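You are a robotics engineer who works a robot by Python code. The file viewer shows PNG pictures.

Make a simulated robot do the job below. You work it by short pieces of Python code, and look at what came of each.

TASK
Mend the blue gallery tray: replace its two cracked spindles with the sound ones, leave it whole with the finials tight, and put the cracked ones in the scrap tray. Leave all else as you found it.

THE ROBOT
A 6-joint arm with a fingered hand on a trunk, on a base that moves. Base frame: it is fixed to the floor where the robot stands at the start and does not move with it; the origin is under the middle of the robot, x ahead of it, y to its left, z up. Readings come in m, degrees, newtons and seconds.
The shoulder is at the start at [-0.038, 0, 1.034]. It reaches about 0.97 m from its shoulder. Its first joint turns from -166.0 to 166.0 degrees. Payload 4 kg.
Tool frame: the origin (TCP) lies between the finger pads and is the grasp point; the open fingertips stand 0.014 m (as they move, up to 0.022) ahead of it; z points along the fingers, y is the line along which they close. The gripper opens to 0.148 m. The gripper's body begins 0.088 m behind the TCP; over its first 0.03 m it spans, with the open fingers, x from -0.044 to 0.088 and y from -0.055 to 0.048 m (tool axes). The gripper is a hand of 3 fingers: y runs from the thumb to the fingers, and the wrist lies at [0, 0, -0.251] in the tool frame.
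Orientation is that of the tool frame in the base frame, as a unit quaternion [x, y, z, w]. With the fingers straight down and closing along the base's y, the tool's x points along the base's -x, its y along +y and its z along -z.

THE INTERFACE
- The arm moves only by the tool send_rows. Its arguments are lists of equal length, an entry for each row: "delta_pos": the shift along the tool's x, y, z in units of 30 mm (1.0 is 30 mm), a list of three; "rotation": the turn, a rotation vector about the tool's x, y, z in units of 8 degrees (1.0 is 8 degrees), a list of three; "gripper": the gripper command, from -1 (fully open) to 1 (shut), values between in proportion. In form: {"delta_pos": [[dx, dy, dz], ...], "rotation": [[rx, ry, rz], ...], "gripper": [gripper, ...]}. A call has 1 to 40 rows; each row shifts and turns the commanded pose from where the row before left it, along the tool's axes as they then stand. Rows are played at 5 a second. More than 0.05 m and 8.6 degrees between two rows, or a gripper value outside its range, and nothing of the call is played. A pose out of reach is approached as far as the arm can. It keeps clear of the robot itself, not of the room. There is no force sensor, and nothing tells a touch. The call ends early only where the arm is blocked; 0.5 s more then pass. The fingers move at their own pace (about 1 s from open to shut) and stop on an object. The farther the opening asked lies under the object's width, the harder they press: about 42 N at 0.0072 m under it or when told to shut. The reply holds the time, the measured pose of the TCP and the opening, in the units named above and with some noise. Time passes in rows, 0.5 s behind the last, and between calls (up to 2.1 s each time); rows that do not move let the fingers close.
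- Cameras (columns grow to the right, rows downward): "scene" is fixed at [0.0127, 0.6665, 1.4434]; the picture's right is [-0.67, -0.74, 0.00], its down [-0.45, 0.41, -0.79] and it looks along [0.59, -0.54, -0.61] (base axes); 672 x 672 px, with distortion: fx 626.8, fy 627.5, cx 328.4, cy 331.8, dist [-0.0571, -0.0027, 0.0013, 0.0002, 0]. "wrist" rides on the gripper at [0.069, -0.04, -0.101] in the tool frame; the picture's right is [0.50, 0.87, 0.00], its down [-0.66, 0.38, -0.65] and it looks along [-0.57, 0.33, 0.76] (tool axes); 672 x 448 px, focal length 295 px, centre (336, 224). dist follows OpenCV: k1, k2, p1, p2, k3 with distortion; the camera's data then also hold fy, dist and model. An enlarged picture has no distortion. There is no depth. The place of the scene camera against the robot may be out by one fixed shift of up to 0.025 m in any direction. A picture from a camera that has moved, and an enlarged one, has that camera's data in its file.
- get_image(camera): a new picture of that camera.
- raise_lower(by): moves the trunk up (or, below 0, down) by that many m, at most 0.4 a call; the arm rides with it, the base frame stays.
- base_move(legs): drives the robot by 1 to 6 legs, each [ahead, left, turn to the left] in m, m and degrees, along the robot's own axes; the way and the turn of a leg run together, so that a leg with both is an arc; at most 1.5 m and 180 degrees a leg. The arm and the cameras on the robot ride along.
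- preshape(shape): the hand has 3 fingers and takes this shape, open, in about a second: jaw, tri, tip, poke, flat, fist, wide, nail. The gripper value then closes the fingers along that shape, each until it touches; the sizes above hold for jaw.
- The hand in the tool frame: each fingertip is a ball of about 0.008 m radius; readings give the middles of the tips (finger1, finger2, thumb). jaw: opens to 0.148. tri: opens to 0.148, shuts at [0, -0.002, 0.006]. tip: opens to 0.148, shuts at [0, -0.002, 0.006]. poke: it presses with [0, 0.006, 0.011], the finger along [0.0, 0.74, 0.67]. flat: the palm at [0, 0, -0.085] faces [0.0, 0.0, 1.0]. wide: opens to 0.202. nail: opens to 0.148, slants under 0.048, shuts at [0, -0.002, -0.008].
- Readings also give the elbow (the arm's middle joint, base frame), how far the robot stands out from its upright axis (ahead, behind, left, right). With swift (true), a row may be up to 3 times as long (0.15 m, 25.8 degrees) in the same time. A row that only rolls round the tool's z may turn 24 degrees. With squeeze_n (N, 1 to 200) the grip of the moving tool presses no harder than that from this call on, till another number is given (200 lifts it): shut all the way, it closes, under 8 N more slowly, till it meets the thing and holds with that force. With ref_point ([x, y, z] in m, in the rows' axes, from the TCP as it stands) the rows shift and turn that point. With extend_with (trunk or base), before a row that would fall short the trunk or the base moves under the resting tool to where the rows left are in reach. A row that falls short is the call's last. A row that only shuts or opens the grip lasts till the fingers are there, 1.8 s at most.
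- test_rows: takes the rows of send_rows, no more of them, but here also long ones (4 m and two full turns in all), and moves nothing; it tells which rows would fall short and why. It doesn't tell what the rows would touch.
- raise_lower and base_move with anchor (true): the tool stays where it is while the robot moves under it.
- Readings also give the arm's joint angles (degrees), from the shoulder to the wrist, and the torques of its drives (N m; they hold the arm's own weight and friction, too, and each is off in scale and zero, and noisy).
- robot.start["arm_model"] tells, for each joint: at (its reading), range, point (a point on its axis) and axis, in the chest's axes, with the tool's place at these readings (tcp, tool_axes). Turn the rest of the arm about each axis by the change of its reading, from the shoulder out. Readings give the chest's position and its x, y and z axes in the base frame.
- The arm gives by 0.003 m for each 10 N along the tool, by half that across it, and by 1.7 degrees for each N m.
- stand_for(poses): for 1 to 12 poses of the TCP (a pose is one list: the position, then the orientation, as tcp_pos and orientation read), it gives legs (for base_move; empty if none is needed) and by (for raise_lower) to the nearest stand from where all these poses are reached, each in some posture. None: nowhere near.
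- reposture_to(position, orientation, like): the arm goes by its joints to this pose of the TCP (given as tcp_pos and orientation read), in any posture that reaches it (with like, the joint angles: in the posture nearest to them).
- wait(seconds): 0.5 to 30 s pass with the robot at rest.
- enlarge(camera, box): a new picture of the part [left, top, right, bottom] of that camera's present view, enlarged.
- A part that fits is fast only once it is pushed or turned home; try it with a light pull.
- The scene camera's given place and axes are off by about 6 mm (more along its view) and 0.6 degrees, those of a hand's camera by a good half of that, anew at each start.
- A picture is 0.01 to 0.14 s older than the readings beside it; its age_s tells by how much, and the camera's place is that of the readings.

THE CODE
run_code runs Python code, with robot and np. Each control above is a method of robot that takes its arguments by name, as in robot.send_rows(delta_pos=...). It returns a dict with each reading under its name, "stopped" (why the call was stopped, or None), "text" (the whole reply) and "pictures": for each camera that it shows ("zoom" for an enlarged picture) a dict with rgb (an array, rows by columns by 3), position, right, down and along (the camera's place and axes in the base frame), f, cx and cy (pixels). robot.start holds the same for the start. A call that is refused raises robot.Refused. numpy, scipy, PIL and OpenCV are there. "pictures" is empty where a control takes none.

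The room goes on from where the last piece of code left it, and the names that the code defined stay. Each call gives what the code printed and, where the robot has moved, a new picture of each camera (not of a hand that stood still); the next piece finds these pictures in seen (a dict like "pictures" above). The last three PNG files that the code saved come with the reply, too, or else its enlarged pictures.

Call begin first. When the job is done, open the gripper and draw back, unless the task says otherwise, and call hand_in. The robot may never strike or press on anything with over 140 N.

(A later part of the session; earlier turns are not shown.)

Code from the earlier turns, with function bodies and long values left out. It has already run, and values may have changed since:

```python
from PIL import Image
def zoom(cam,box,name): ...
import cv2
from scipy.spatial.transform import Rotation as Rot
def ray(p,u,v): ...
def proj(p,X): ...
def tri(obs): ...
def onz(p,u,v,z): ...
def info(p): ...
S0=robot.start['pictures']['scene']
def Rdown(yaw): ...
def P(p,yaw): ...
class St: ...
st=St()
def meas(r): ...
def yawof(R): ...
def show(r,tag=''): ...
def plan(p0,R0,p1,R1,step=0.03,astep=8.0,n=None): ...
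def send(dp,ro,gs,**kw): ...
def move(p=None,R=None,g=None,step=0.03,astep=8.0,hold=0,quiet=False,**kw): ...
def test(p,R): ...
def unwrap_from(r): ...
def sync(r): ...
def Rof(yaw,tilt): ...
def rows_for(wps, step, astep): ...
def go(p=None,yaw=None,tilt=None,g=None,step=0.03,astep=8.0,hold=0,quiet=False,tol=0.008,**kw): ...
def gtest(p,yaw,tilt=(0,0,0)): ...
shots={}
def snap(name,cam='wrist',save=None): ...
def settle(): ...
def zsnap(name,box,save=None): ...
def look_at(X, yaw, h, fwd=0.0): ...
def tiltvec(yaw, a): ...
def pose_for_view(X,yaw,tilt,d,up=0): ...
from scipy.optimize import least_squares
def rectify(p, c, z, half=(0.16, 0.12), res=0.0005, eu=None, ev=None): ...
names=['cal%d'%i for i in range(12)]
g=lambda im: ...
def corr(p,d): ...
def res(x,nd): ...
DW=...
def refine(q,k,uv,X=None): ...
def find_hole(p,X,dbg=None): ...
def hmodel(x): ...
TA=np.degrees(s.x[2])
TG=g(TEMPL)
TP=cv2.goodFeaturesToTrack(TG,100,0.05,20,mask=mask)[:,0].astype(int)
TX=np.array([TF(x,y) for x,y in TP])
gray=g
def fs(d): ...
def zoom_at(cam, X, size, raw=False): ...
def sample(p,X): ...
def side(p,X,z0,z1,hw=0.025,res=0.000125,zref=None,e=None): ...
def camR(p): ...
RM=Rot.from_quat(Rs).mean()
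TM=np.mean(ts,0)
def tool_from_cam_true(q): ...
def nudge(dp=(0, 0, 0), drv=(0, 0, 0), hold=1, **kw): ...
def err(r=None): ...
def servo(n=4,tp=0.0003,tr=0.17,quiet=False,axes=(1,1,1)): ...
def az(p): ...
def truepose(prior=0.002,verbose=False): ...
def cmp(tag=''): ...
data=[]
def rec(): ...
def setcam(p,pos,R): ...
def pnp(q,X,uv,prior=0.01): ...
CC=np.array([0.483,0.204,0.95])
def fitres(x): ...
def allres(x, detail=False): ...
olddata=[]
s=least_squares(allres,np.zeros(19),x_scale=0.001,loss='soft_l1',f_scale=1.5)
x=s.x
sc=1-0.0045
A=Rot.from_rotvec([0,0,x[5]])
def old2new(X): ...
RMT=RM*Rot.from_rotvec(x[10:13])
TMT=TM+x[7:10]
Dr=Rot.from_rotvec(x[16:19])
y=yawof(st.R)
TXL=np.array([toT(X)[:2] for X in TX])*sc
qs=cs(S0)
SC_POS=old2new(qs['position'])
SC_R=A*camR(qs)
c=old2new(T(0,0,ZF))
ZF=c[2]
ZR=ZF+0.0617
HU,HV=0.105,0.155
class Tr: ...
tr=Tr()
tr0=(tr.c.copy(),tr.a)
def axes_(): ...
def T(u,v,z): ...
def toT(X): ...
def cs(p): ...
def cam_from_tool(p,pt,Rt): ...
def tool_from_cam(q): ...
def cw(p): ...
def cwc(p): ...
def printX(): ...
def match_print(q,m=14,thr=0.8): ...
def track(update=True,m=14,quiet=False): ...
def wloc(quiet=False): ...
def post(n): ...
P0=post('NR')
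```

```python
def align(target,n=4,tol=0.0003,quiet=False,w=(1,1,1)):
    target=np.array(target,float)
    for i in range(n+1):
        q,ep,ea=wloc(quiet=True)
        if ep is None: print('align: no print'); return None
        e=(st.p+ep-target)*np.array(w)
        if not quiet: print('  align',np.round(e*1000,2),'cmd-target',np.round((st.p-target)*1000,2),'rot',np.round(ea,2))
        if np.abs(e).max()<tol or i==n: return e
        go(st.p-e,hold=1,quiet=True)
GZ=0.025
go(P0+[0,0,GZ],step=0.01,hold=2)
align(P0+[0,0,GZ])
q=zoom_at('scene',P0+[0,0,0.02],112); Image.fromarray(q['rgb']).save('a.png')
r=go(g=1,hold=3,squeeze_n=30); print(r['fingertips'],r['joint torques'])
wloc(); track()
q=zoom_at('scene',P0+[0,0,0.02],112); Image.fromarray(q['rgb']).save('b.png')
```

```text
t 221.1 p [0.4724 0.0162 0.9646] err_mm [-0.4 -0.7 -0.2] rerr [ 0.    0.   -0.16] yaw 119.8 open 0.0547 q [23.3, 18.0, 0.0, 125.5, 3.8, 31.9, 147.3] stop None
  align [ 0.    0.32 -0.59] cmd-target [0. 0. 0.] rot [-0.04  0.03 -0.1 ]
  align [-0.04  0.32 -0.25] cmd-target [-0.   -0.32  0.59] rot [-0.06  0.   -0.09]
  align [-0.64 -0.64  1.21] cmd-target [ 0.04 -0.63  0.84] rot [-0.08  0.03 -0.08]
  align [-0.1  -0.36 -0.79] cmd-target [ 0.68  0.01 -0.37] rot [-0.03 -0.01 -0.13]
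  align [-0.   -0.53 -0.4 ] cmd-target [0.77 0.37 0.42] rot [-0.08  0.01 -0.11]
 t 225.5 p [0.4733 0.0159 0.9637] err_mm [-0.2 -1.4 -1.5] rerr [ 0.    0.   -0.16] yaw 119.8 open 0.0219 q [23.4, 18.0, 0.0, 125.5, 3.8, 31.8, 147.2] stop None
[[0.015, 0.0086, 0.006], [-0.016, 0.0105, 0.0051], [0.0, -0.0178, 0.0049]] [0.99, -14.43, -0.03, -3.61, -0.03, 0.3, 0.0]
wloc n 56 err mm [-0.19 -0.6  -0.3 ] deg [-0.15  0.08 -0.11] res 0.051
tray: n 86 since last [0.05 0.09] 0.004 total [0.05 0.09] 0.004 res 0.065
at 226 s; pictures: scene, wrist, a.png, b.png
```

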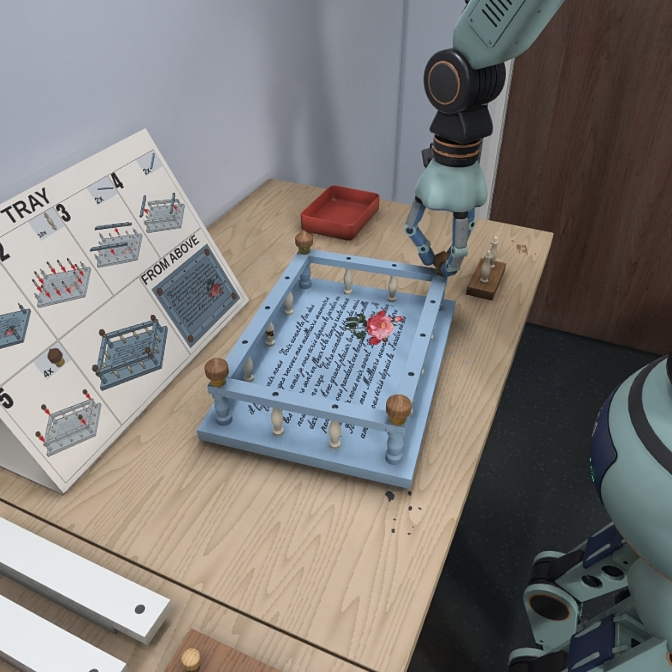

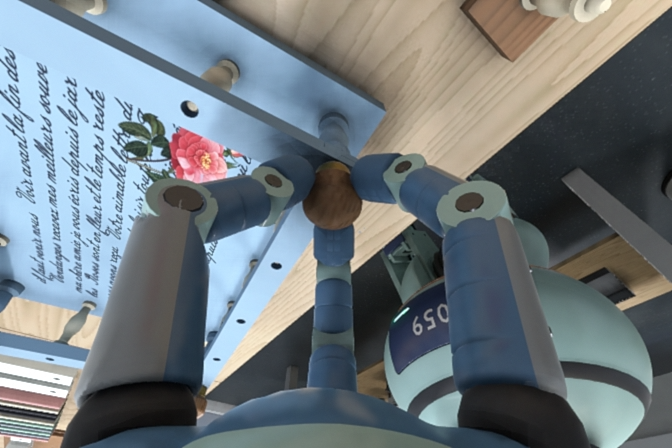

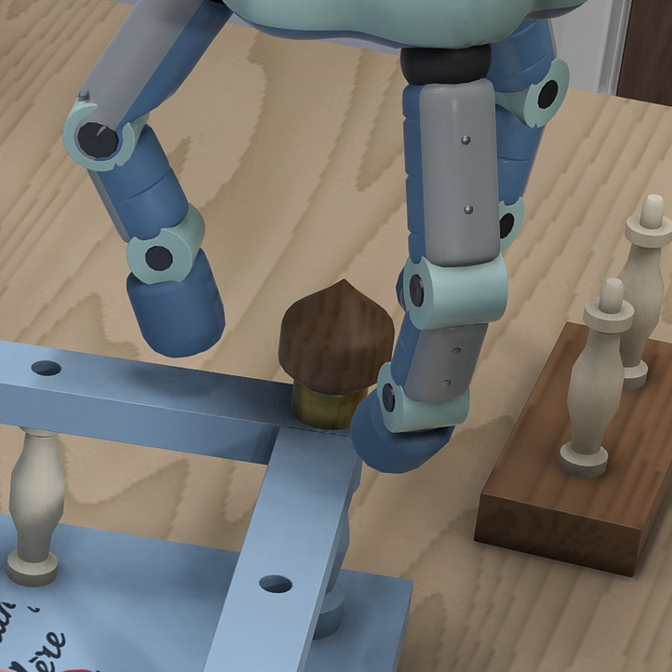

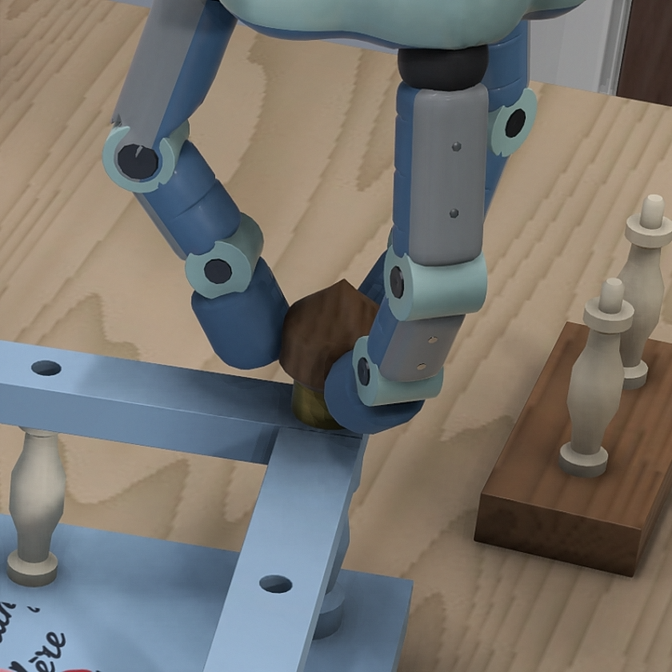

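```python
ims=[zoom_at('wrist',P0+[0,0,0.025],150)['rgb']]
for i in range(3):
    r=go(st.p+[0,0,0.0001],yaw=st.yaw+20,astep=5); print(r['fingertips'],r['joint torques'])
    wloc(); track()
    ims.append(zoom_at('wrist',P0+[0,0,0.025],150)['rgb'])
Image.fromarray(np.vstack([np.hstack(ims[:2]),np.hstack(ims[2:])])).save('a.png')
```

```text
t 226.7 p [0.4732 0.0167 0.9634] err_mm [-0.3 -0.6 -1.9] rerr [0.04 0.11 0.01] yaw 140.0 open 0.0216 q [23.4, 18.0, 0.0, 125.5, 4.0, 31.9, 126.9] stop None
[[0.014, 0.0105, 0.0051], [-0.0159, 0.0085, 0.0046], [0.0006, -0.0168, 0.0047]] [0.92, -16.11, -0.19, -5.04, -0.1, 0.07, -0.05]
wloc n 56 err mm [ 0.41 -0.37 -1.11] deg [ 0.09 -0.02  0.08] res 0.067
tray: n 86 since last [-0.39  0.03] -0.112 total [-0.34  0.12] -0.108 res 0.117
 t 228.4 p [0.4736 0.016  0.9648] err_mm [ 0.1 -1.3 -0.6] rerr [ 0.02  0.11 -0.15] yaw 159.9 open 0.022 q [23.4, 18.0, 0.0, 125.4, 4.1, 32.1, 107.0] stop None
[[0.0146, 0.0095, 0.0055], [-0.016, 0.0094, 0.0056], [0.0006, -0.0168, 0.0047]] [1.99, -16.45, 0.04, -4.38, -0.33, 0.06, -0.05]
wloc n 21 err mm [-0.23  0.42 -1.23] deg [ 0.09  0.27 -0.09] res 0.064
tray: n 86 since last [ 0.2  -0.06] 0.08 total [-0.15  0.06] -0.028 res 0.108
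 t 229.5 p [0.4735 0.0164 0.9649] err_mm [-0.  -0.9 -0.6] rerr [-0.    0.34  0.23] yaw -179.8 open 0.022 q [23.2, 18.1, 0.0, 125.2, 3.7, 32.2, 87.2] stop None
[[0.0146, 0.0095, 0.0055], [-0.016, 0.0094, 0.0056], [0.0006, -0.0168, 0.0047]] [0.79, -16.73, -0.11, -5.46, -0.17, -0.07, -0.03]
wloc: too few 6
tray: n 86 since last [ 0.05 -0.12] 0.007 total [-0.1  -0.06] -0.021 res 0.073
at 229 s; pictures: scene, wrist, a.png
```

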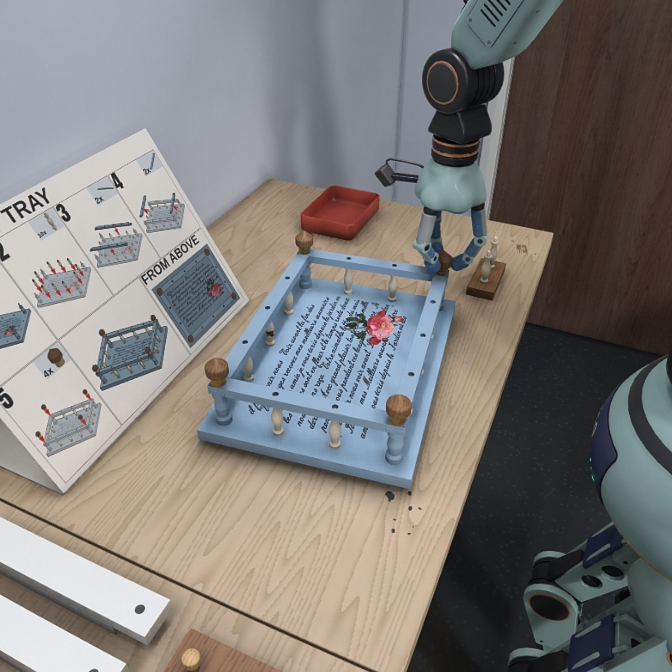

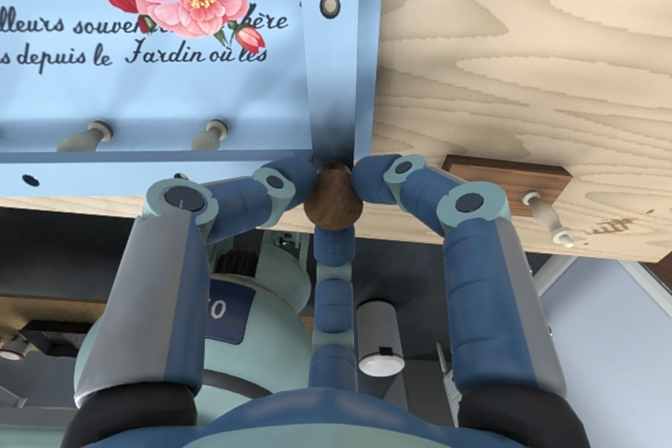

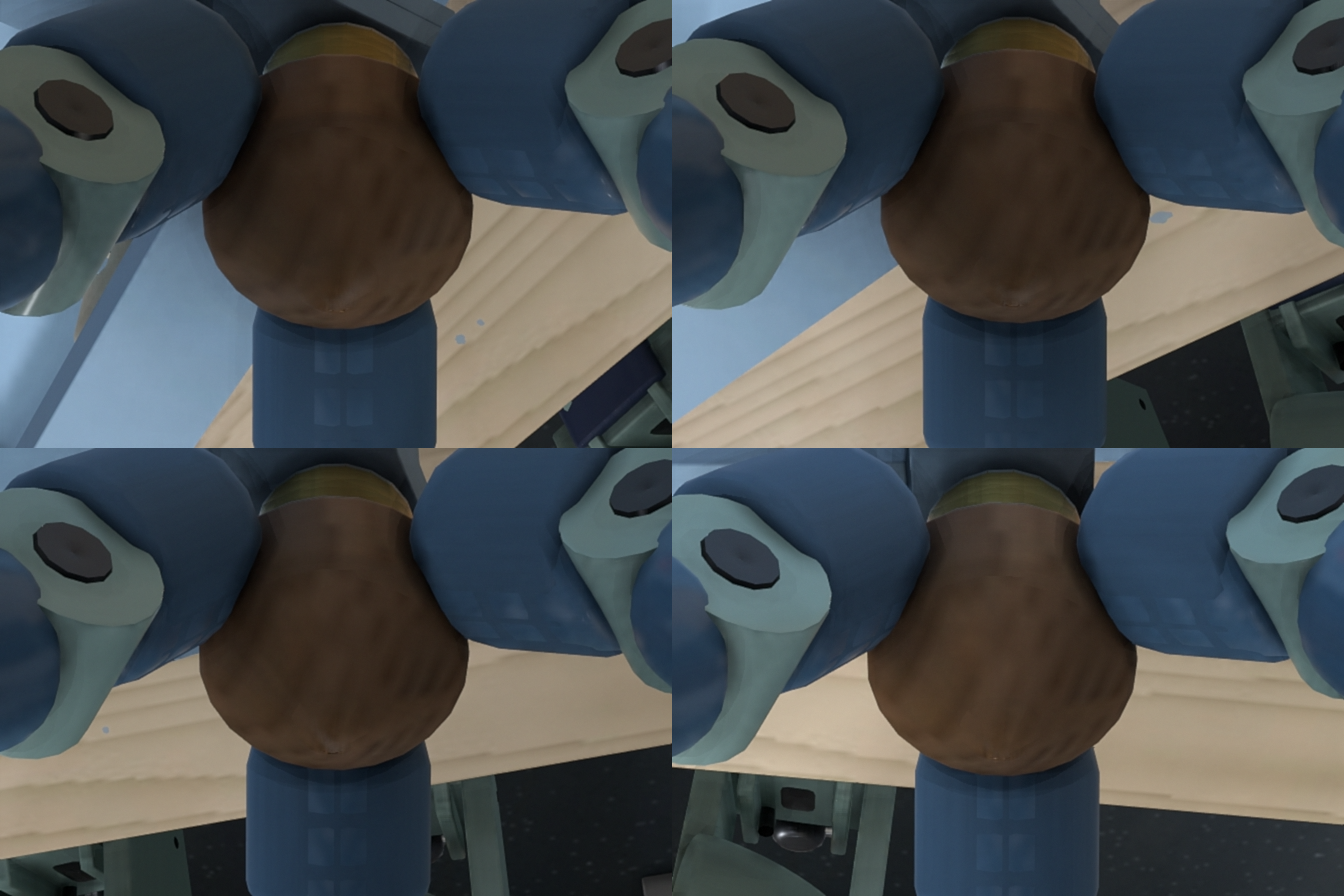

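```python
print(st.yaw)
r=go(st.p+[0,0,0.001],yaw=60,astep=8); print(r['fingertips'],r['joint torques'])
wloc(); track()
a=zoom_at('wrist',P0+[0,0,0.025],150)['rgb']; Image.fromarray(a).save('b.png')
go(g=0.25,hold=1)
go(yaw=-240)
q=zoom_at('scene',P0+[0,0,0.02],112); Image.fromarray(side(q,post('NR'),ZR-0.015,ZR+0.05,hw=0.022)).save('a.png')
```

```text
-180
 t 235.8 p [0.4725 0.0161 0.965 ] err_mm [-1.  -1.2 -1.5] rerr [ 0.06 -0.1   0.26] yaw 60.3 open 0.0221 q [23.4, 17.9, 0.0, 125.5, 4.0, 31.8, -153.4] stop None
[[0.0146, 0.0095, 0.0055], [-0.0139, 0.0109, 0.0049], [0.0006, -0.016, 0.0049]] [-0.26, -15.08, 0.09, -4.07, 0.2, 0.4, 0.11]
wloc n 54 err mm [ 0.04 -1.17 -1.47] deg [ 0.1  -0.08  0.15] res 0.054
tray: n 86 since last [0.42 0.72] 0.102 total [0.33 0.66] 0.081 res 0.109
 t 237.5 p [0.4726 0.0171 0.9664] err_mm [-0.9 -0.2 -0.1] rerr [ 0.11 -0.2   0.1 ] yaw 60.1 open 0.057 q [23.4, 17.7, 0.0, 125.5, 4.0, 31.9, -153.1] stop None
 t 245.6 p [0.4728 0.0167 0.9663] err_mm [-0.7 -0.6 -0.2] rerr [ 0.04 -0.16 -0.  ] yaw 120.0 open 0.057 q [23.4, 17.8, 0.0, 125.6, 3.9, 31.9, 147.0] stop None
at 246 s; pictures: scene, wrist, b.png, a.png
```

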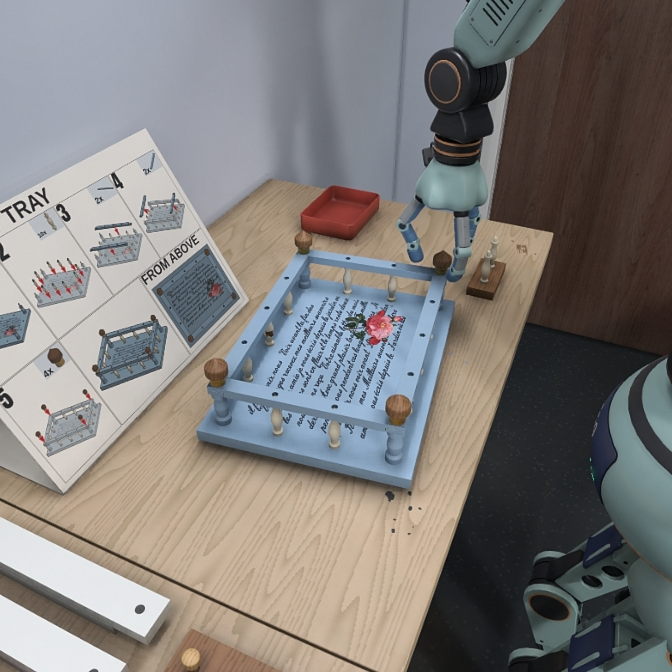

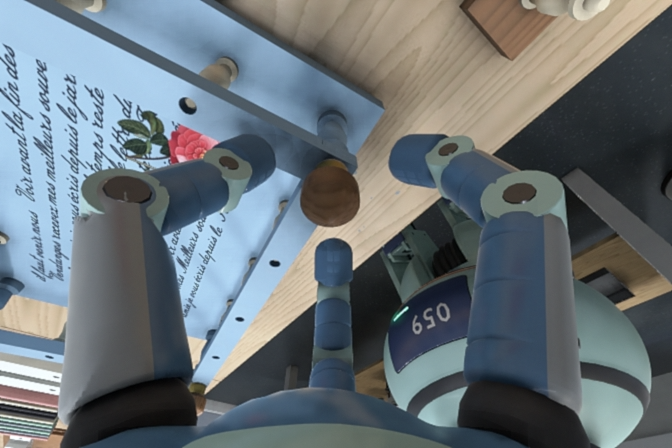

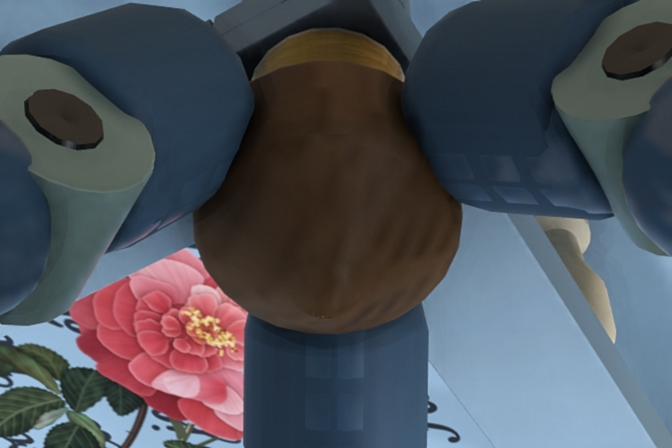

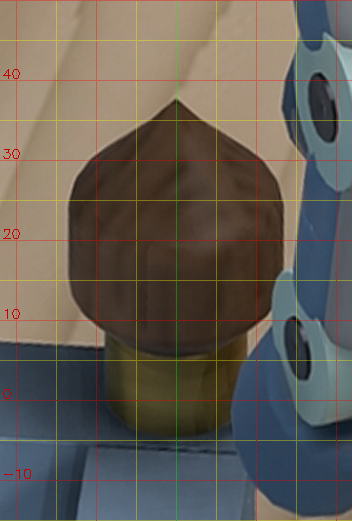

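```python
def stroke(n,z,y0,y1,dz,sq=30,doalign=True):
    P0=post(n)
    go(P0+[0,0,z],yaw=y0,g=0.25,quiet=True,hold=1)
    if doalign: align(P0+[0,0,z],n=2,tol=0.0005,quiet=True)
    r=go(g=1,hold=2,squeeze_n=sq,quiet=True)
    r=go(st.p+[0,0,dz],yaw=y1,astep=8); print('   tq',r['joint torques'])
    return r
def sv(n,z0=-0.015,z1=0.05):
    q=zoom_at('scene',post(n)+[0,0,0.02],112); return side(q,post(n),ZR+z0,ZR+z1,hw=0.022)
stroke('NR',GZ+0.001,-240,60,0.001); track()
ims=[sv('NR')]
go(st.p+[0,0,0.003],step=0.001,hold=1); track(update=False); wloc(); ims.append(sv('NR'))
Image.fromarray(np.hstack(ims)).save('a.png')
Image.fromarray(zoom_at('wrist',P0+[0,0,0.015],150)['rgb']).save('b.png')
```

```text
t 258.0 p [0.474  0.0158 0.966 ] err_mm [-0.4 -1.2 -2.6] rerr [-0.02  0.26  0.41] yaw 60.4 open 0.0236 q [23.5, 18.0, 0.0, 124.9, 4.0, 32.7, -153.4] stop None
   tq [-0.28, -15.29, 0.02, -4.1, 0.21, 0.29, 0.06]
tray: n 86 since last [ 0.7  -0.14] 0.309 total [1.03 0.52] 0.39 res 0.096
 t 258.9 p [0.4742 0.0171 0.968 ] err_mm [-0.2  0.1 -3.6] rerr [0.08 0.31 0.  ] yaw 60.0 open 0.0237 q [23.4, 17.8, 0.0, 124.8, 3.9, 33.0, -153.1] stop None
tray: n 86 since last [ 1.03 -0.79] 0.202 total [ 2.05 -0.27] 0.591 res 0.32
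wloc n 55 err mm [ 0.78 -0.58 -4.98] deg [0.33 0.55 0.05] res 0.06
at 259 s; pictures: scene, wrist, a.png, b.png
```

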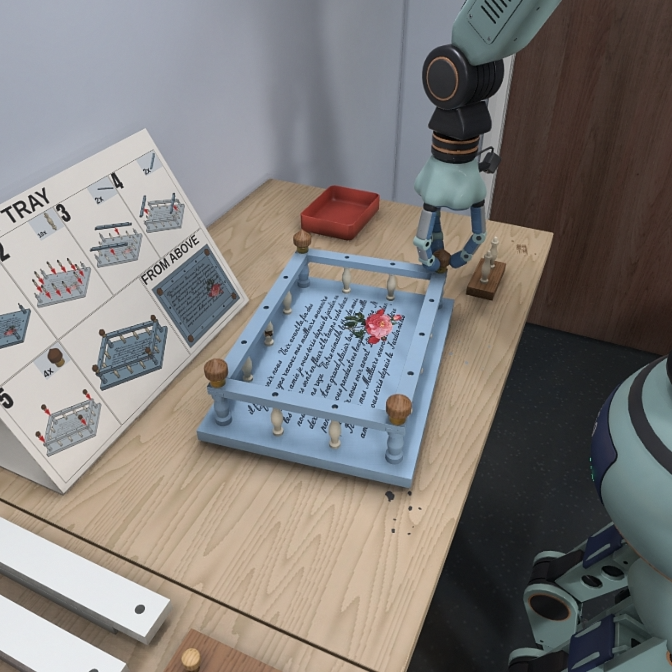

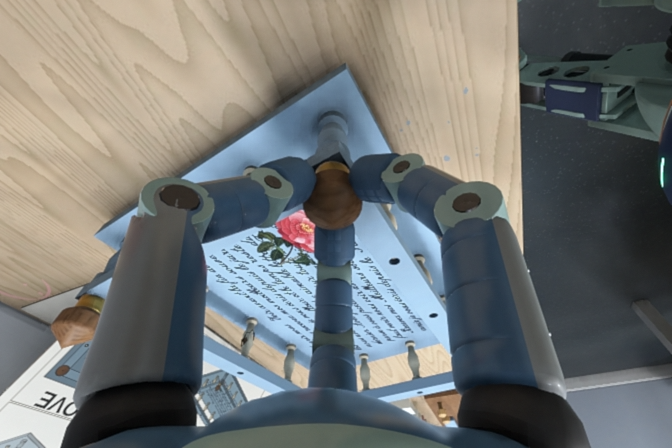

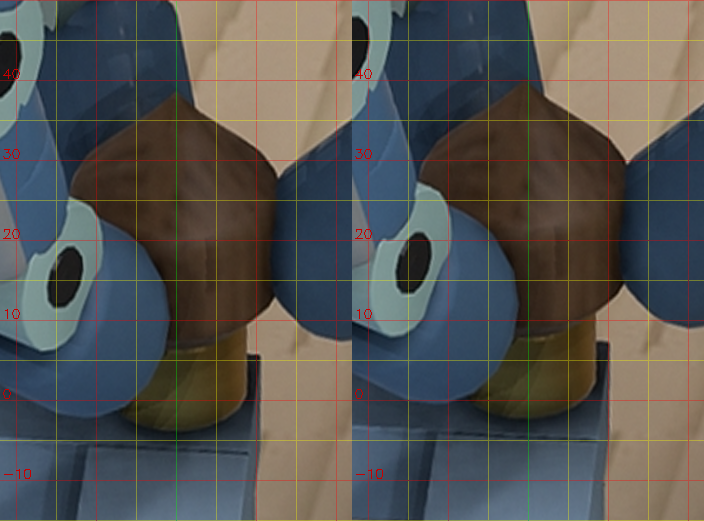

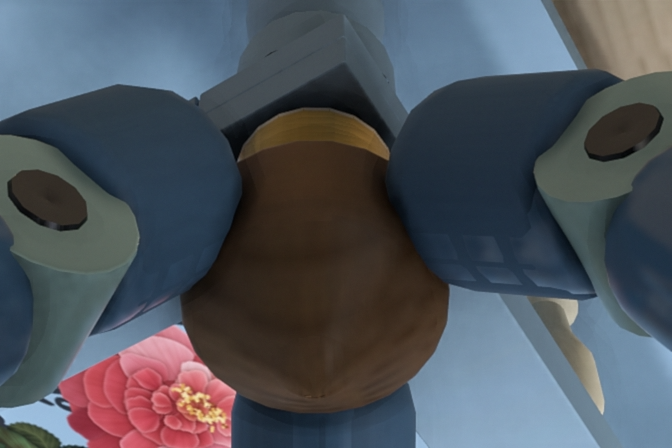

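```python
go(st.p-[0,0,0.004],step=0.001,hold=1,quiet=True)
go(g=0.25,hold=1,quiet=True); go(yaw=-240,quiet=True); track()
ims=[sv('NR')]
for i in range(3):
    stroke('NR',GZ+0.001+0.0007*i,-240,60,0.0,sq=15)
    go(g=0.25,hold=1,quiet=True); go(yaw=-240,quiet=True); track(); ims.append(sv('NR'))
Image.fromarray(np.hstack(ims)).save('a.png')
```

```text
tray: n 86 since last [-0.12  0.78] -0.073 total [0.91 1.3 ] 0.317 res 0.116
 t 281.4 p [0.4744 0.0167 0.9655] err_mm [-1.  -0.4 -2.3] rerr [0.04 0.16 0.  ] yaw 60.0 open 0.0211 q [23.4, 18.0, 0.0, 124.9, 4.0, 32.6, -153.1] stop None
   tq [1.31, -14.71, -0.16, -4.48, -0.29, -0.47, 0.06]
tray: n 86 since last [-0.03 -0.11] 0.015 total [0.87 1.19] 0.332 res 0.064
 t 301.7 p [0.4744 0.0171 0.966 ] err_mm [-1.  -0.3 -2.4] rerr [ 0.08  0.31 -0.16] yaw 59.8 open 0.0205 q [23.4, 18.0, 0.0, 124.9, 4.1, 32.7, -153.0] stop None
   tq [1.12, -14.63, -0.22, -3.57, -0.04, -0.05, 0.04]
tray: n 86 since last [-0.01  0.03] -0.011 total [0.87 1.21] 0.321 res 0.063
 t 322.5 p [0.4751 0.0174 0.9672] err_mm [ 0.   0.1 -1.8] rerr [-0.06  0.1   0.  ] yaw 60.0 open 0.0232 q [23.3, 17.9, 0.0, 125.0, 3.7, 32.6, -152.7] stop None
   tq [2.62, -14.9, -0.11, -4.06, -0.67, -0.31, 0.06]
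tray: n 86 since last [-0.   -0.01] 0.002 total [0.86 1.2 ] 0.323 res 0.063
at 332 s; pictures: scene, wrist, a.png
```

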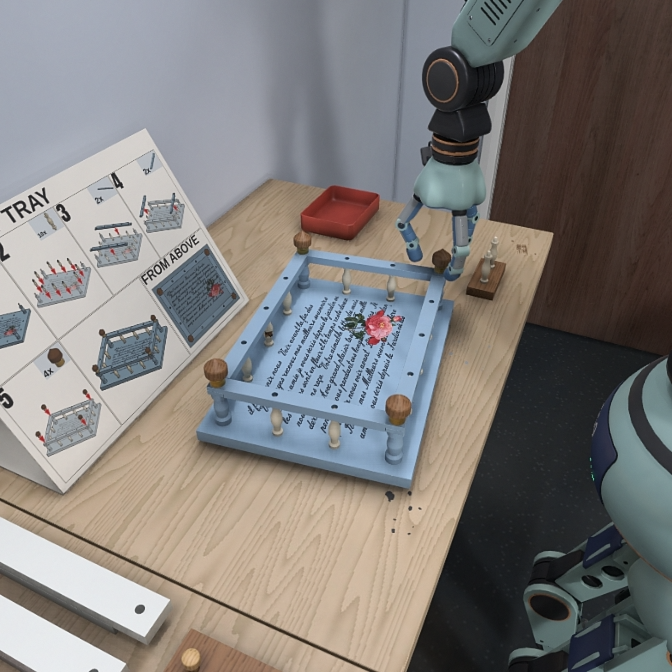

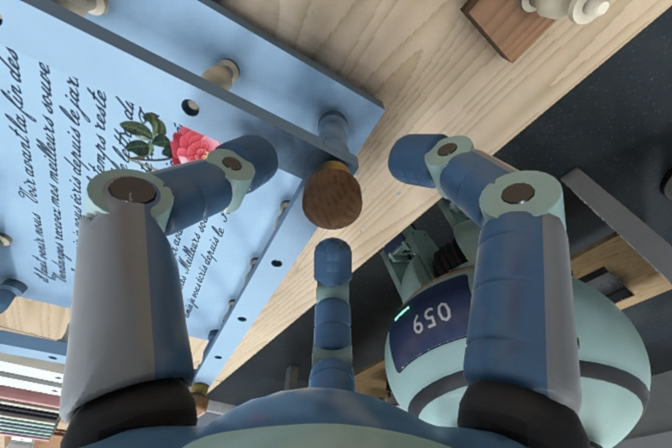

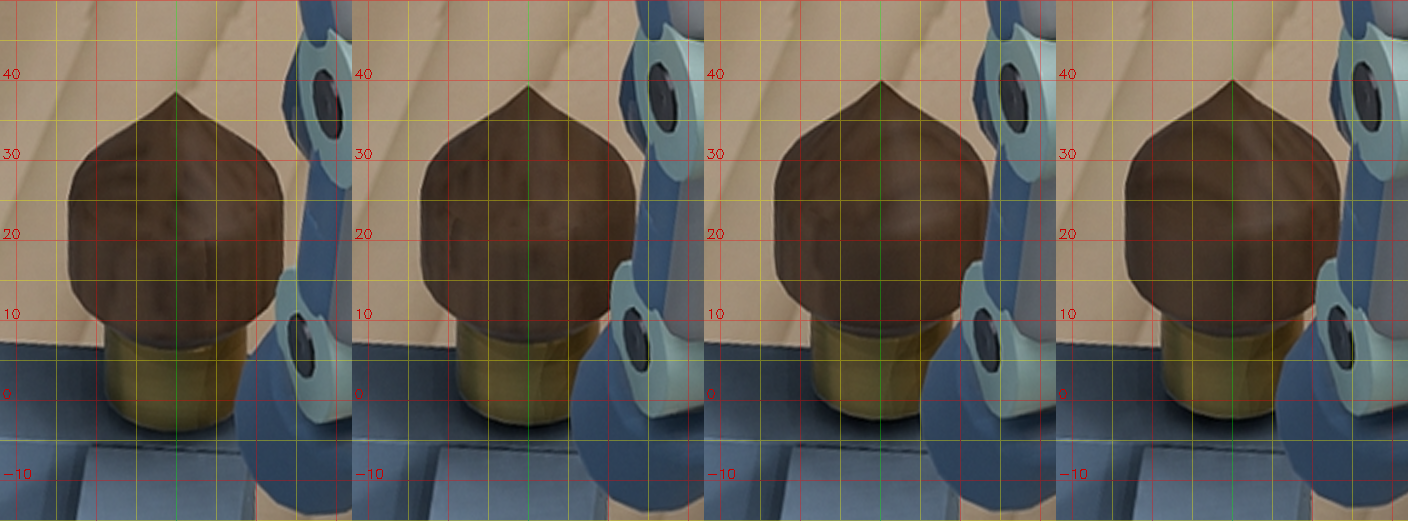

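```python
def sweep(qa,qb,c,half=0.025,zs=np.arange(0.852,0.872,0.0005)):
    out=[]
    for z in zs:
        a=gray(rectify(qa,c,z,half=(half,half),res=0.0004)[0]).astype(np.float32); b=gray(rectify(qb,c,z,half=(half,half),res=0.0004)[0]).astype(np.float32)
        a-=cv2.GaussianBlur(a,(0,0),8); b-=cv2.GaussianBlur(b,(0,0),8)
        out.append((a*b).sum()/np.sqrt((a*a).sum()*(b*b).sum()))
    i=int(np.argmax(out)); return zs[i],out[i]
qw,_,_=wloc()
for uv in [(420,40),(400,30)]:
    c=onz(qw,*uv,0.862); qa=zoom_at('scene',c,112)
    print(toT(c),sweep(qa,qw,c,half=0.015))
# older wide views
for d in (data[-1],data[-2]):
    q=setcam(d['pic'],old2new(d['cam']['position']),A*camR(d['cam']))
    for c in (T(-0.17,-0.05,0.862),T(-0.16,0.1,0.862)):
        print(sweep(zoom_at('scene',c,112),q,c,half=0.02))
stroke('NR',GZ+0.003,-240,-120,0.0,sq=15)
go(st.p+[0,0,0.004],step=0.001,hold=1); track(update=False)
Image.fromarray(sv('NR')).save('a.png')
```

```text
wloc n 35 err mm [-0.17  0.44 -2.26] deg [-0.16  0.02 -0.07] res 0.062
[-0.1295 -0.2208  0.862 ] (np.float64(0.8709999999999979), np.float32(0.21894768))
[-0.1157 -0.2191  0.862 ] (np.float64(0.869499999999998), np.float32(0.10015566))
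(np.float64(0.852), np.float32(0.8960891))
(np.float64(0.852), np.float32(0.76880753))
(np.float64(0.852), np.float32(0.93740577))
(np.float64(0.852), np.float32(0.91821843))
 t 339.1 p [0.4748 0.0192 0.9689] err_mm [-0.1  1.5 -1.6] rerr [ 0.11 -0.2   0.41] yaw -119.6 open 0.0204 q [23.2, 17.6, 0.0, 125.2, 4.1, 32.4, 26.6] stop None
   tq [0.66, -13.91, -0.18, -4.06, -0.1, 0.06, 0.05]
 t 340.1 p [0.4745 0.0175 0.9727] err_mm [-0.4 -0.2 -1.8] rerr [ 0.16 -0.04  0.26] yaw -119.7 open 0.0209 q [23.3, 17.0, 0.0, 125.1, 4.0, 33.1, 26.8] stop None
tray: n 86 since last [-0. -0.] -0.001 total [0.86 1.2 ] 0.323 res 0.063
at 340 s; pictures: scene, wrist, a.png
```

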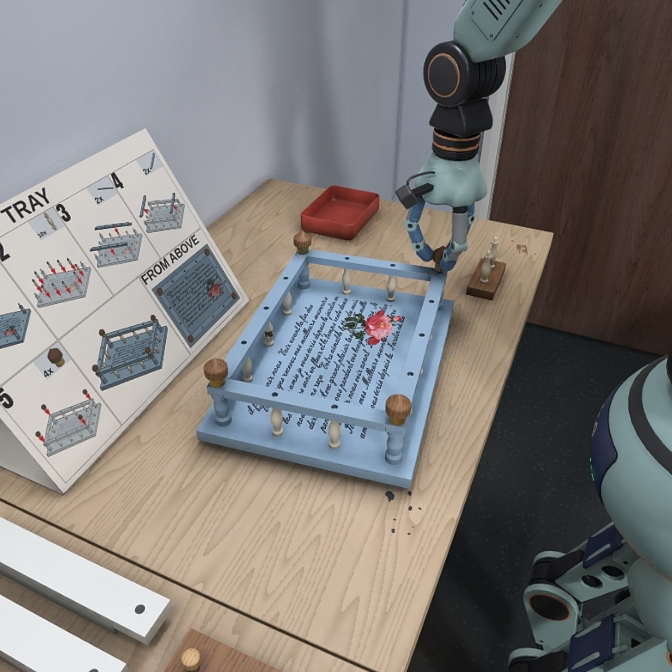

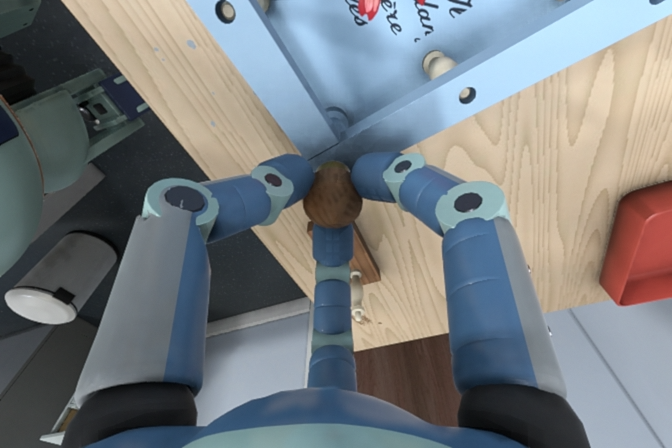

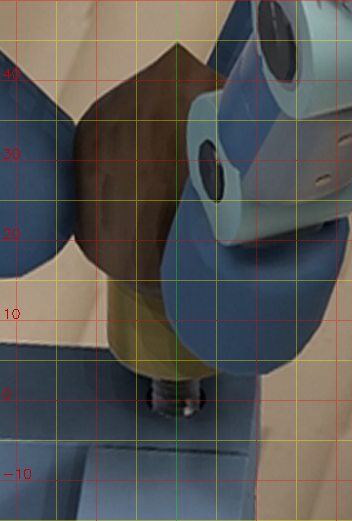

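```python
go(st.p+[0,0,0.012],step=0.003,quiet=True); go(st.p+[0,0,0.05],quiet=True)
Image.fromarray(sv('NR',-0.02,0.03)).save('a.png')
zs_=np.arange(0.84,0.865,0.0003)
for uv in [(420,40),(400,30)]:
    c=onz(qw,*uv,0.852); print(sweep(zoom_at('scene',c,112),qw,c,half=0.015,zs=zs_))
for d in (data[-1],data[-2]):
    q=setcam(d['pic'],old2new(d['cam']['position']),A*camR(d['cam']))
    for c in (T(-0.17,-0.05,0.852),T(-0.16,0.1,0.852)):
        print(sweep(zoom_at('scene',c,112),q,c,half=0.02,zs=zs_))
S=cs(robot.get_image(camera='scene')['pictures']['scene'])
im,f=rectify(S,T(0.05,-0.05,0),0.851,half=(0.6,0.38),res=0.001,eu=axes_()[0],ev=axes_()[1])
for v in np.arange(-0.6,0.51,0.1):
    x=int(600-(v+0.05)*1000); cv2.line(im,(x,0),(x,760),(255,255,0),1); cv2.putText(im,'%.1f'%v,(x+2,12),0,0.45,(255,0,0),1)
for u in np.arange(-0.3,0.41,0.1):
    y=int(380-(u-0.05)*1000); cv2.line(im,(0,y),(1200,y),(255,255,0),1); cv2.putText(im,'%.1f'%u,(2,y-2),0,0.45,(255,0,0),1)
Image.fromarray(im).save('b.png')
```

```text
(np.float64(0.8501999999999988), np.float32(0.77104443))
(np.float64(0.848399999999999), np.float32(0.040840436))
(np.float64(0.8501999999999988), np.float32(0.9711139))
(np.float64(0.8498999999999989), np.float32(0.96635103))
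(np.float64(0.8504999999999988), np.float32(0.96713614))
(np.float64(0.8501999999999988), np.float32(0.97411454))
at 342 s; pictures: scene, wrist, a.png, b.png
```

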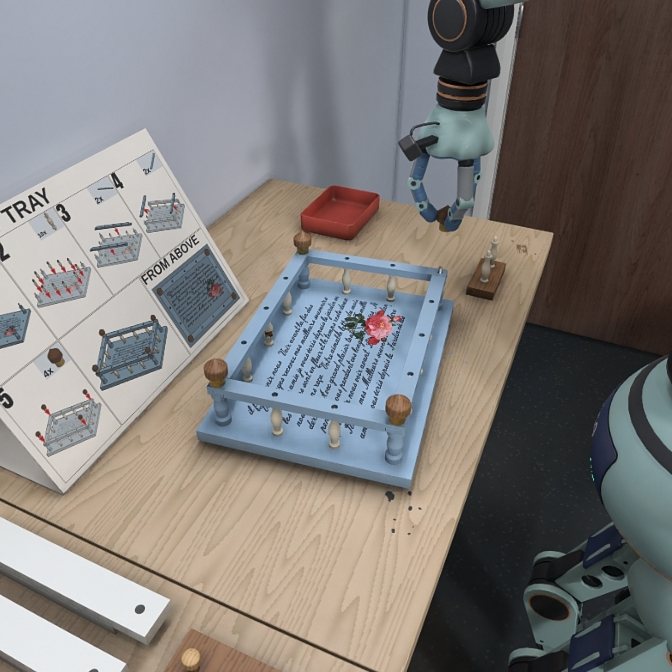

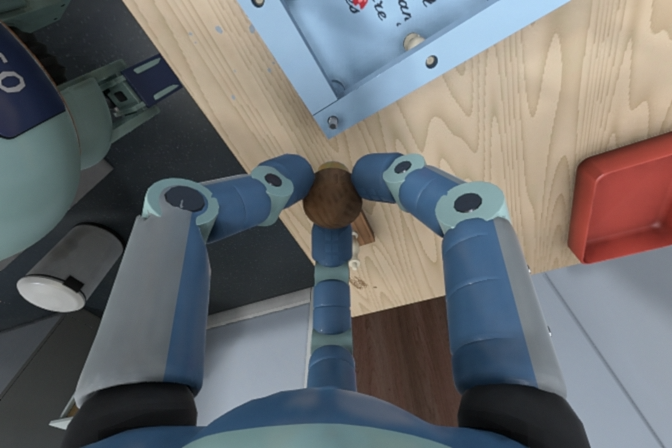

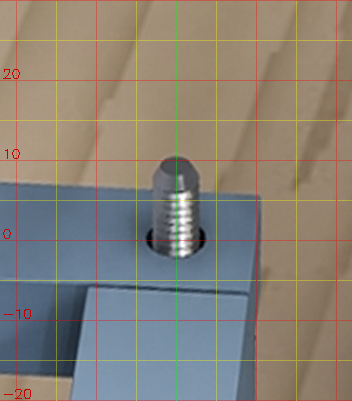

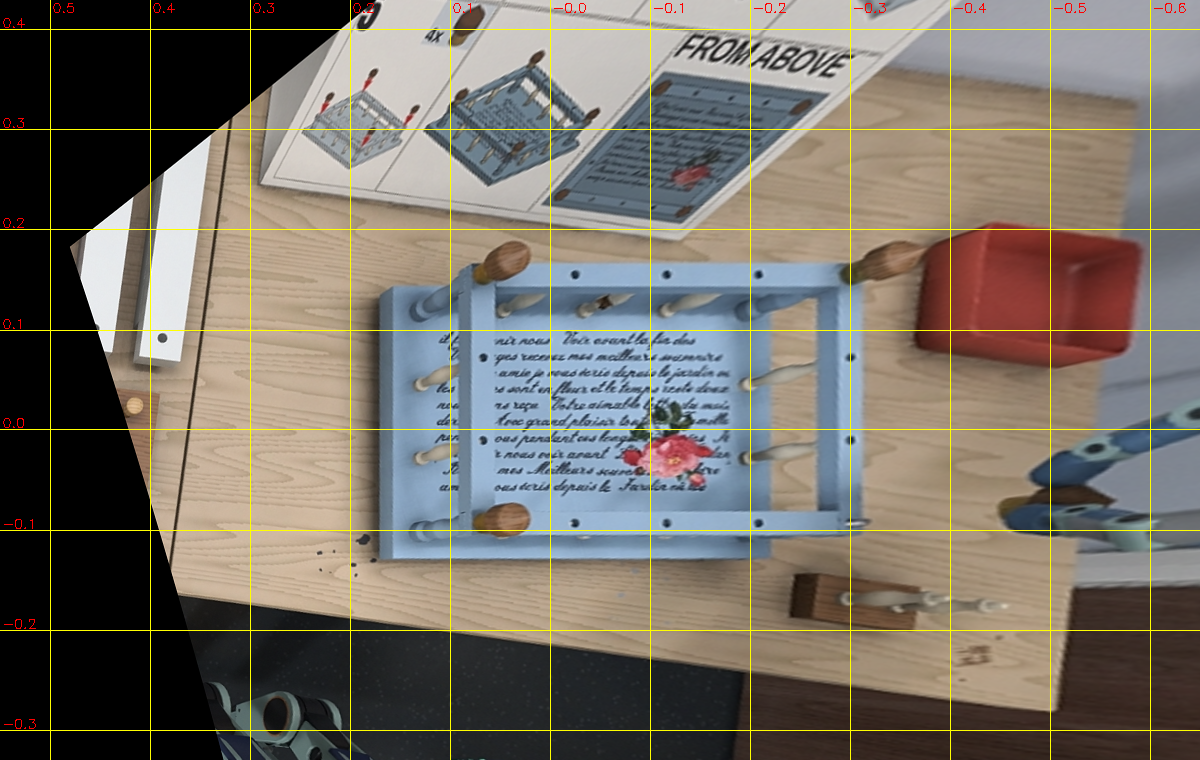

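```python
ZT=0.8502
SPOT={'NR':T(-0.07,-0.34,ZT),'FR':T(0.015,-0.335,ZT),'NL':T(-0.075,-0.43,ZT),'FL':T(0.005,-0.425,ZT)}
# finger azimuths for a yaw: finger1 yaw+150, finger2 yaw+30, thumb yaw-90
YP=-15.0
X=SPOT['NR']
go([X[0],X[1],1.02],yaw=YP,quiet=True)
go(X+[0,0,0.05],hold=1)
go(X+[0,0,0.031],step=0.005,hold=2)
q=zoom_at('scene',X+[0,0,0.02],112); Image.fromarray(side(q,X,ZT-0.015,ZT+0.05,hw=0.03)).save('a.png')
```

```text
t 347.1 p [ 0.5994 -0.1225  0.9005] err_mm [-1.4 -0.7  0.3] rerr [-0.14 -0.21  0.18] yaw -14.8 open 0.021 q [38.1, 41.0, 0.0, 96.1, 5.1, 39.0, -93.4] stop None
 t 348.6 p [ 0.602  -0.1216  0.8787] err_mm [ 1.2  0.2 -2.5] rerr [-0.14 -0.21  0.18] yaw -14.8 open 0.021 q [38.0, 43.2, 0.0, 95.9, 5.3, 36.9, -93.6] stop None
at 349 s; pictures: scene, wrist, a.png
```

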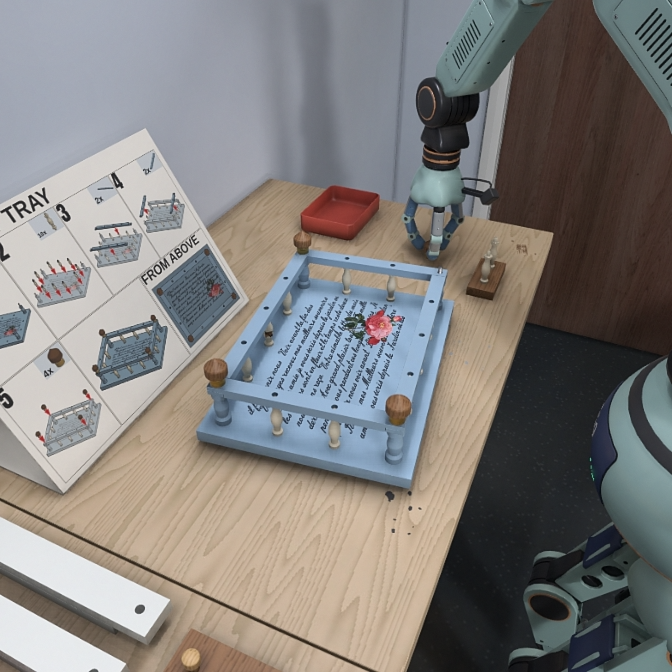

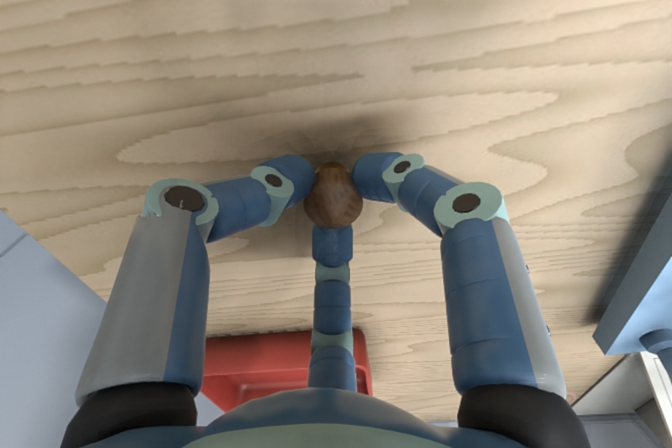

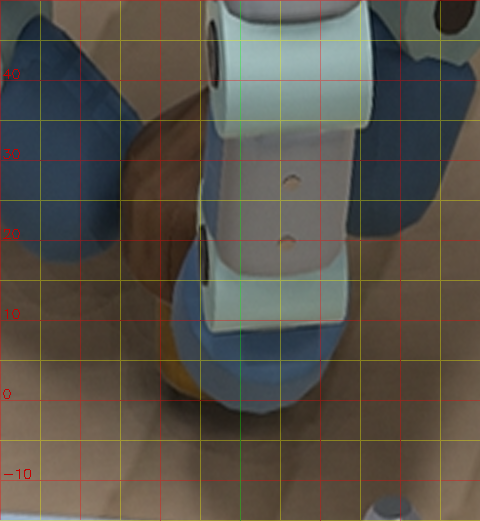

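```python
go(X+[0,0,0.0262],step=0.0015,hold=1)
go(g=0.4,hold=1); go(st.p+[0,0,0.03],step=0.01,quiet=True); go([X[0],X[1],1.02],quiet=True)
q=zoom_at('scene',X+[0,0,0.02],112); Image.fromarray(side(q,X,ZT-0.015,ZT+0.05,hw=0.03)).save('a.png')
P0=post('NL'); print(az(P0))
go(P0+[0,0,0.09],yaw=-60,g=0.25,hold=1); wloc()
go(P0+[0,0,0.06],yaw=-200,hold=1); wloc();
```

```text
t 349.7 p [ 0.6006 -0.1215  0.8746] err_mm [-0.2  0.3 -1.8] rerr [-0.14 -0.21  0.18] yaw -14.8 open 0.0215 q [37.9, 43.7, 0.0, 95.9, 5.4, 36.3, -93.7] stop None
 t 351.1 p [ 0.6014 -0.1215  0.8749] err_mm [ 0.6  0.3 -1.5] rerr [-0.14 -0.21  0.18] yaw -14.8 open 0.0449 q [37.9, 43.8, 0.0, 95.9, 5.4, 36.3, -93.6] stop None
49.235502931866364
 t 357.2 p [0.3116 0.2821 1.026 ] err_mm [-1.9 -0.7 -3.8] rerr [-0.31 -0.08  0.25] yaw -59.7 open 0.0546 q [-26.6, 6.1, 0.0, 129.5, -3.9, 40.1, 22.8] stop None
wloc n 63 err mm [-0.95 -1.53 -2.57] deg [-0.3  -0.01  0.32] res 0.046
 t 361.2 p [0.3132 0.2821 0.9986] err_mm [-0.3 -0.7 -1.2] rerr [ 0.02  0.11 -0.15] yaw 159.9 open 0.0546 q [-26.0, 9.7, 0.0, 131.1, -3.6, 34.8, 162.7] stop None
wloc: too few 0
at 361 s; pictures: scene, wrist, a.png
```

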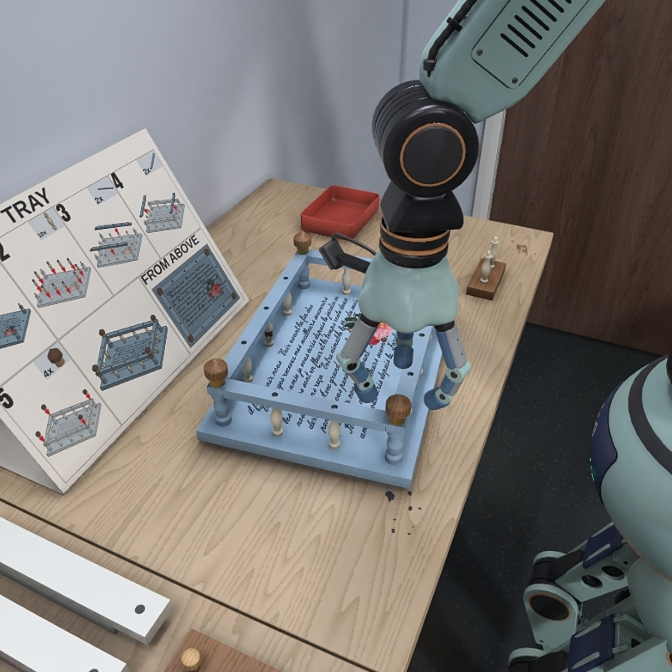

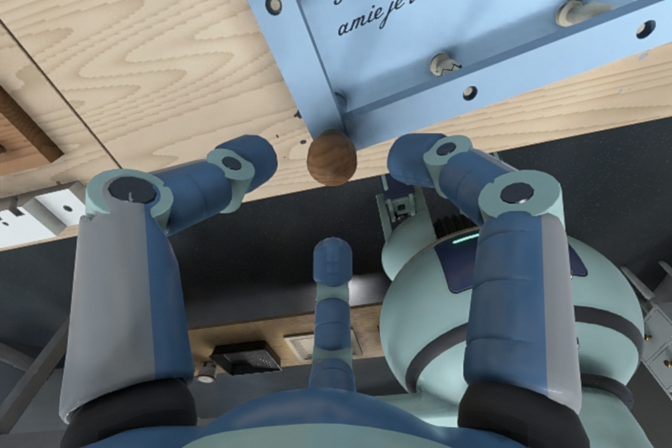

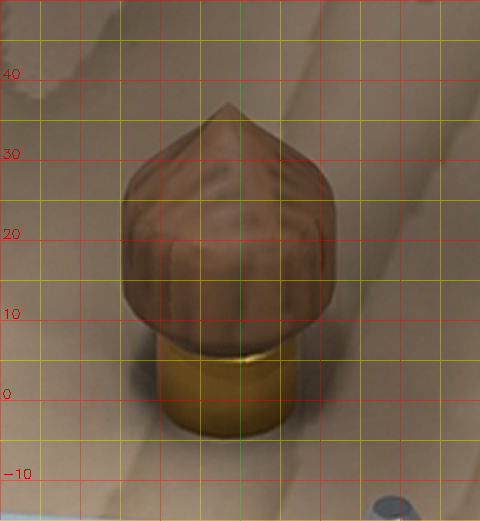

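```python
st.p=st.p+np.array([-0.0003,-0.0004,-0.0018])
VIEWYAW={'NR':60,'NL':-50,'FL':-120,'FR':-200}
def yaw_range(p):
    a=az(p); return a-248,a+62
def unscrew(n):
    P0=post(n); y0,y1=yaw_range(P0)
    go([P0[0],P0[1],max(st.p[2],1.0)],yaw=VIEWYAW[n],g=0.25,quiet=True)
    go(P0+[0,0,0.05],quiet=True); go(P0+[0,0,GZ],step=0.01,hold=1,quiet=True)
    es=[]
    for k in range(3):
        q,ep,ea=wloc(quiet=True); es.append(ep)
        go(yaw=st.yaw+(8 if k==0 else -16 if k==1 else 8),hold=1,quiet=True)
    off=np.mean(es,0); print(n,'offset',np.round(np.array(es)*1000,1).tolist())
    ims=[]
    for i in range(5):
        P0=post(n)
        go(P0-off+[0,0,GZ+min(0.003,0.0008*i)],yaw=y0 if i<4 else y0+100,g=0.25,astep=8,quiet=True)
        if i>0: ims.append(sv(n))
        r=go(g=1,hold=1,squeeze_n=28 if i==0 else 15,quiet=True); o=r['opening']
        if i==0:
            go(yaw=y0+50,astep=5,quiet=True); r=go(yaw=y1,squeeze_n=15,quiet=True)
        elif i<4: r=go(st.p+[0,0,0.0003],yaw=y1,quiet=True)
        else: r=go(yaw=y0+220,quiet=True)
        print(i,o,r['opening'],r['joint angles'][-1],end=' ')
        if i<4: go(g=0.25,hold=1,quiet=True)
        track()
    go(st.p+[0,0,0.004],step=0.001,hold=1); track(update=False); ims.append(sv(n))
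    Image.fromarray(np.hstack(ims)).save('a.png')
unscrew('NL')
```

```text
NL offset [[-0.9, 0.1, 0.5], [-1.2, -0.1, 0.2], [-1.1, -0.2, 0.0]]
0 0.0223 0.0226 -148.0 tray: n 57 since last [-0.37 -0.17] 0.148 total [0.49 1.03] 0.472 res 0.117
1 0.0222 0.0223 -147.6 tray: n 57 since last [ 0.05 -0.  ] -0.021 total [0.55 1.03] 0.451 res 0.07
2 0.023 0.023 -148.2 tray: n 57 since last [0.22 0.08] -0.048 total [0.77 1.11] 0.403 res 0.092
3 0.024 0.0249 -148.2 tray: n 57 since last [-0.13 -0.29] 0.142 total [0.64 0.82] 0.545 res 0.126
4 0.0247 0.0251 -58.0 tray: n 58 since last [ 0.   -0.02] -0.024 total [0.65 0.8 ] 0.521 res 0.061
 t 457.7 p [0.3127 0.2827 0.9691] err_mm [-1.3  0.8 -2.5] rerr [ 0.23  0.04 -0.26] yaw 21.0 open 0.0251 q [-25.9, 13.7, 0.0, 132.2, -4.4, 29.4, -57.8] stop None
tray: n 61 since last [-0.01  0.01] -0.013 total [0.64 0.81] 0.508 res 0.067
at 458 s; pictures: scene, wrist, a.png
```

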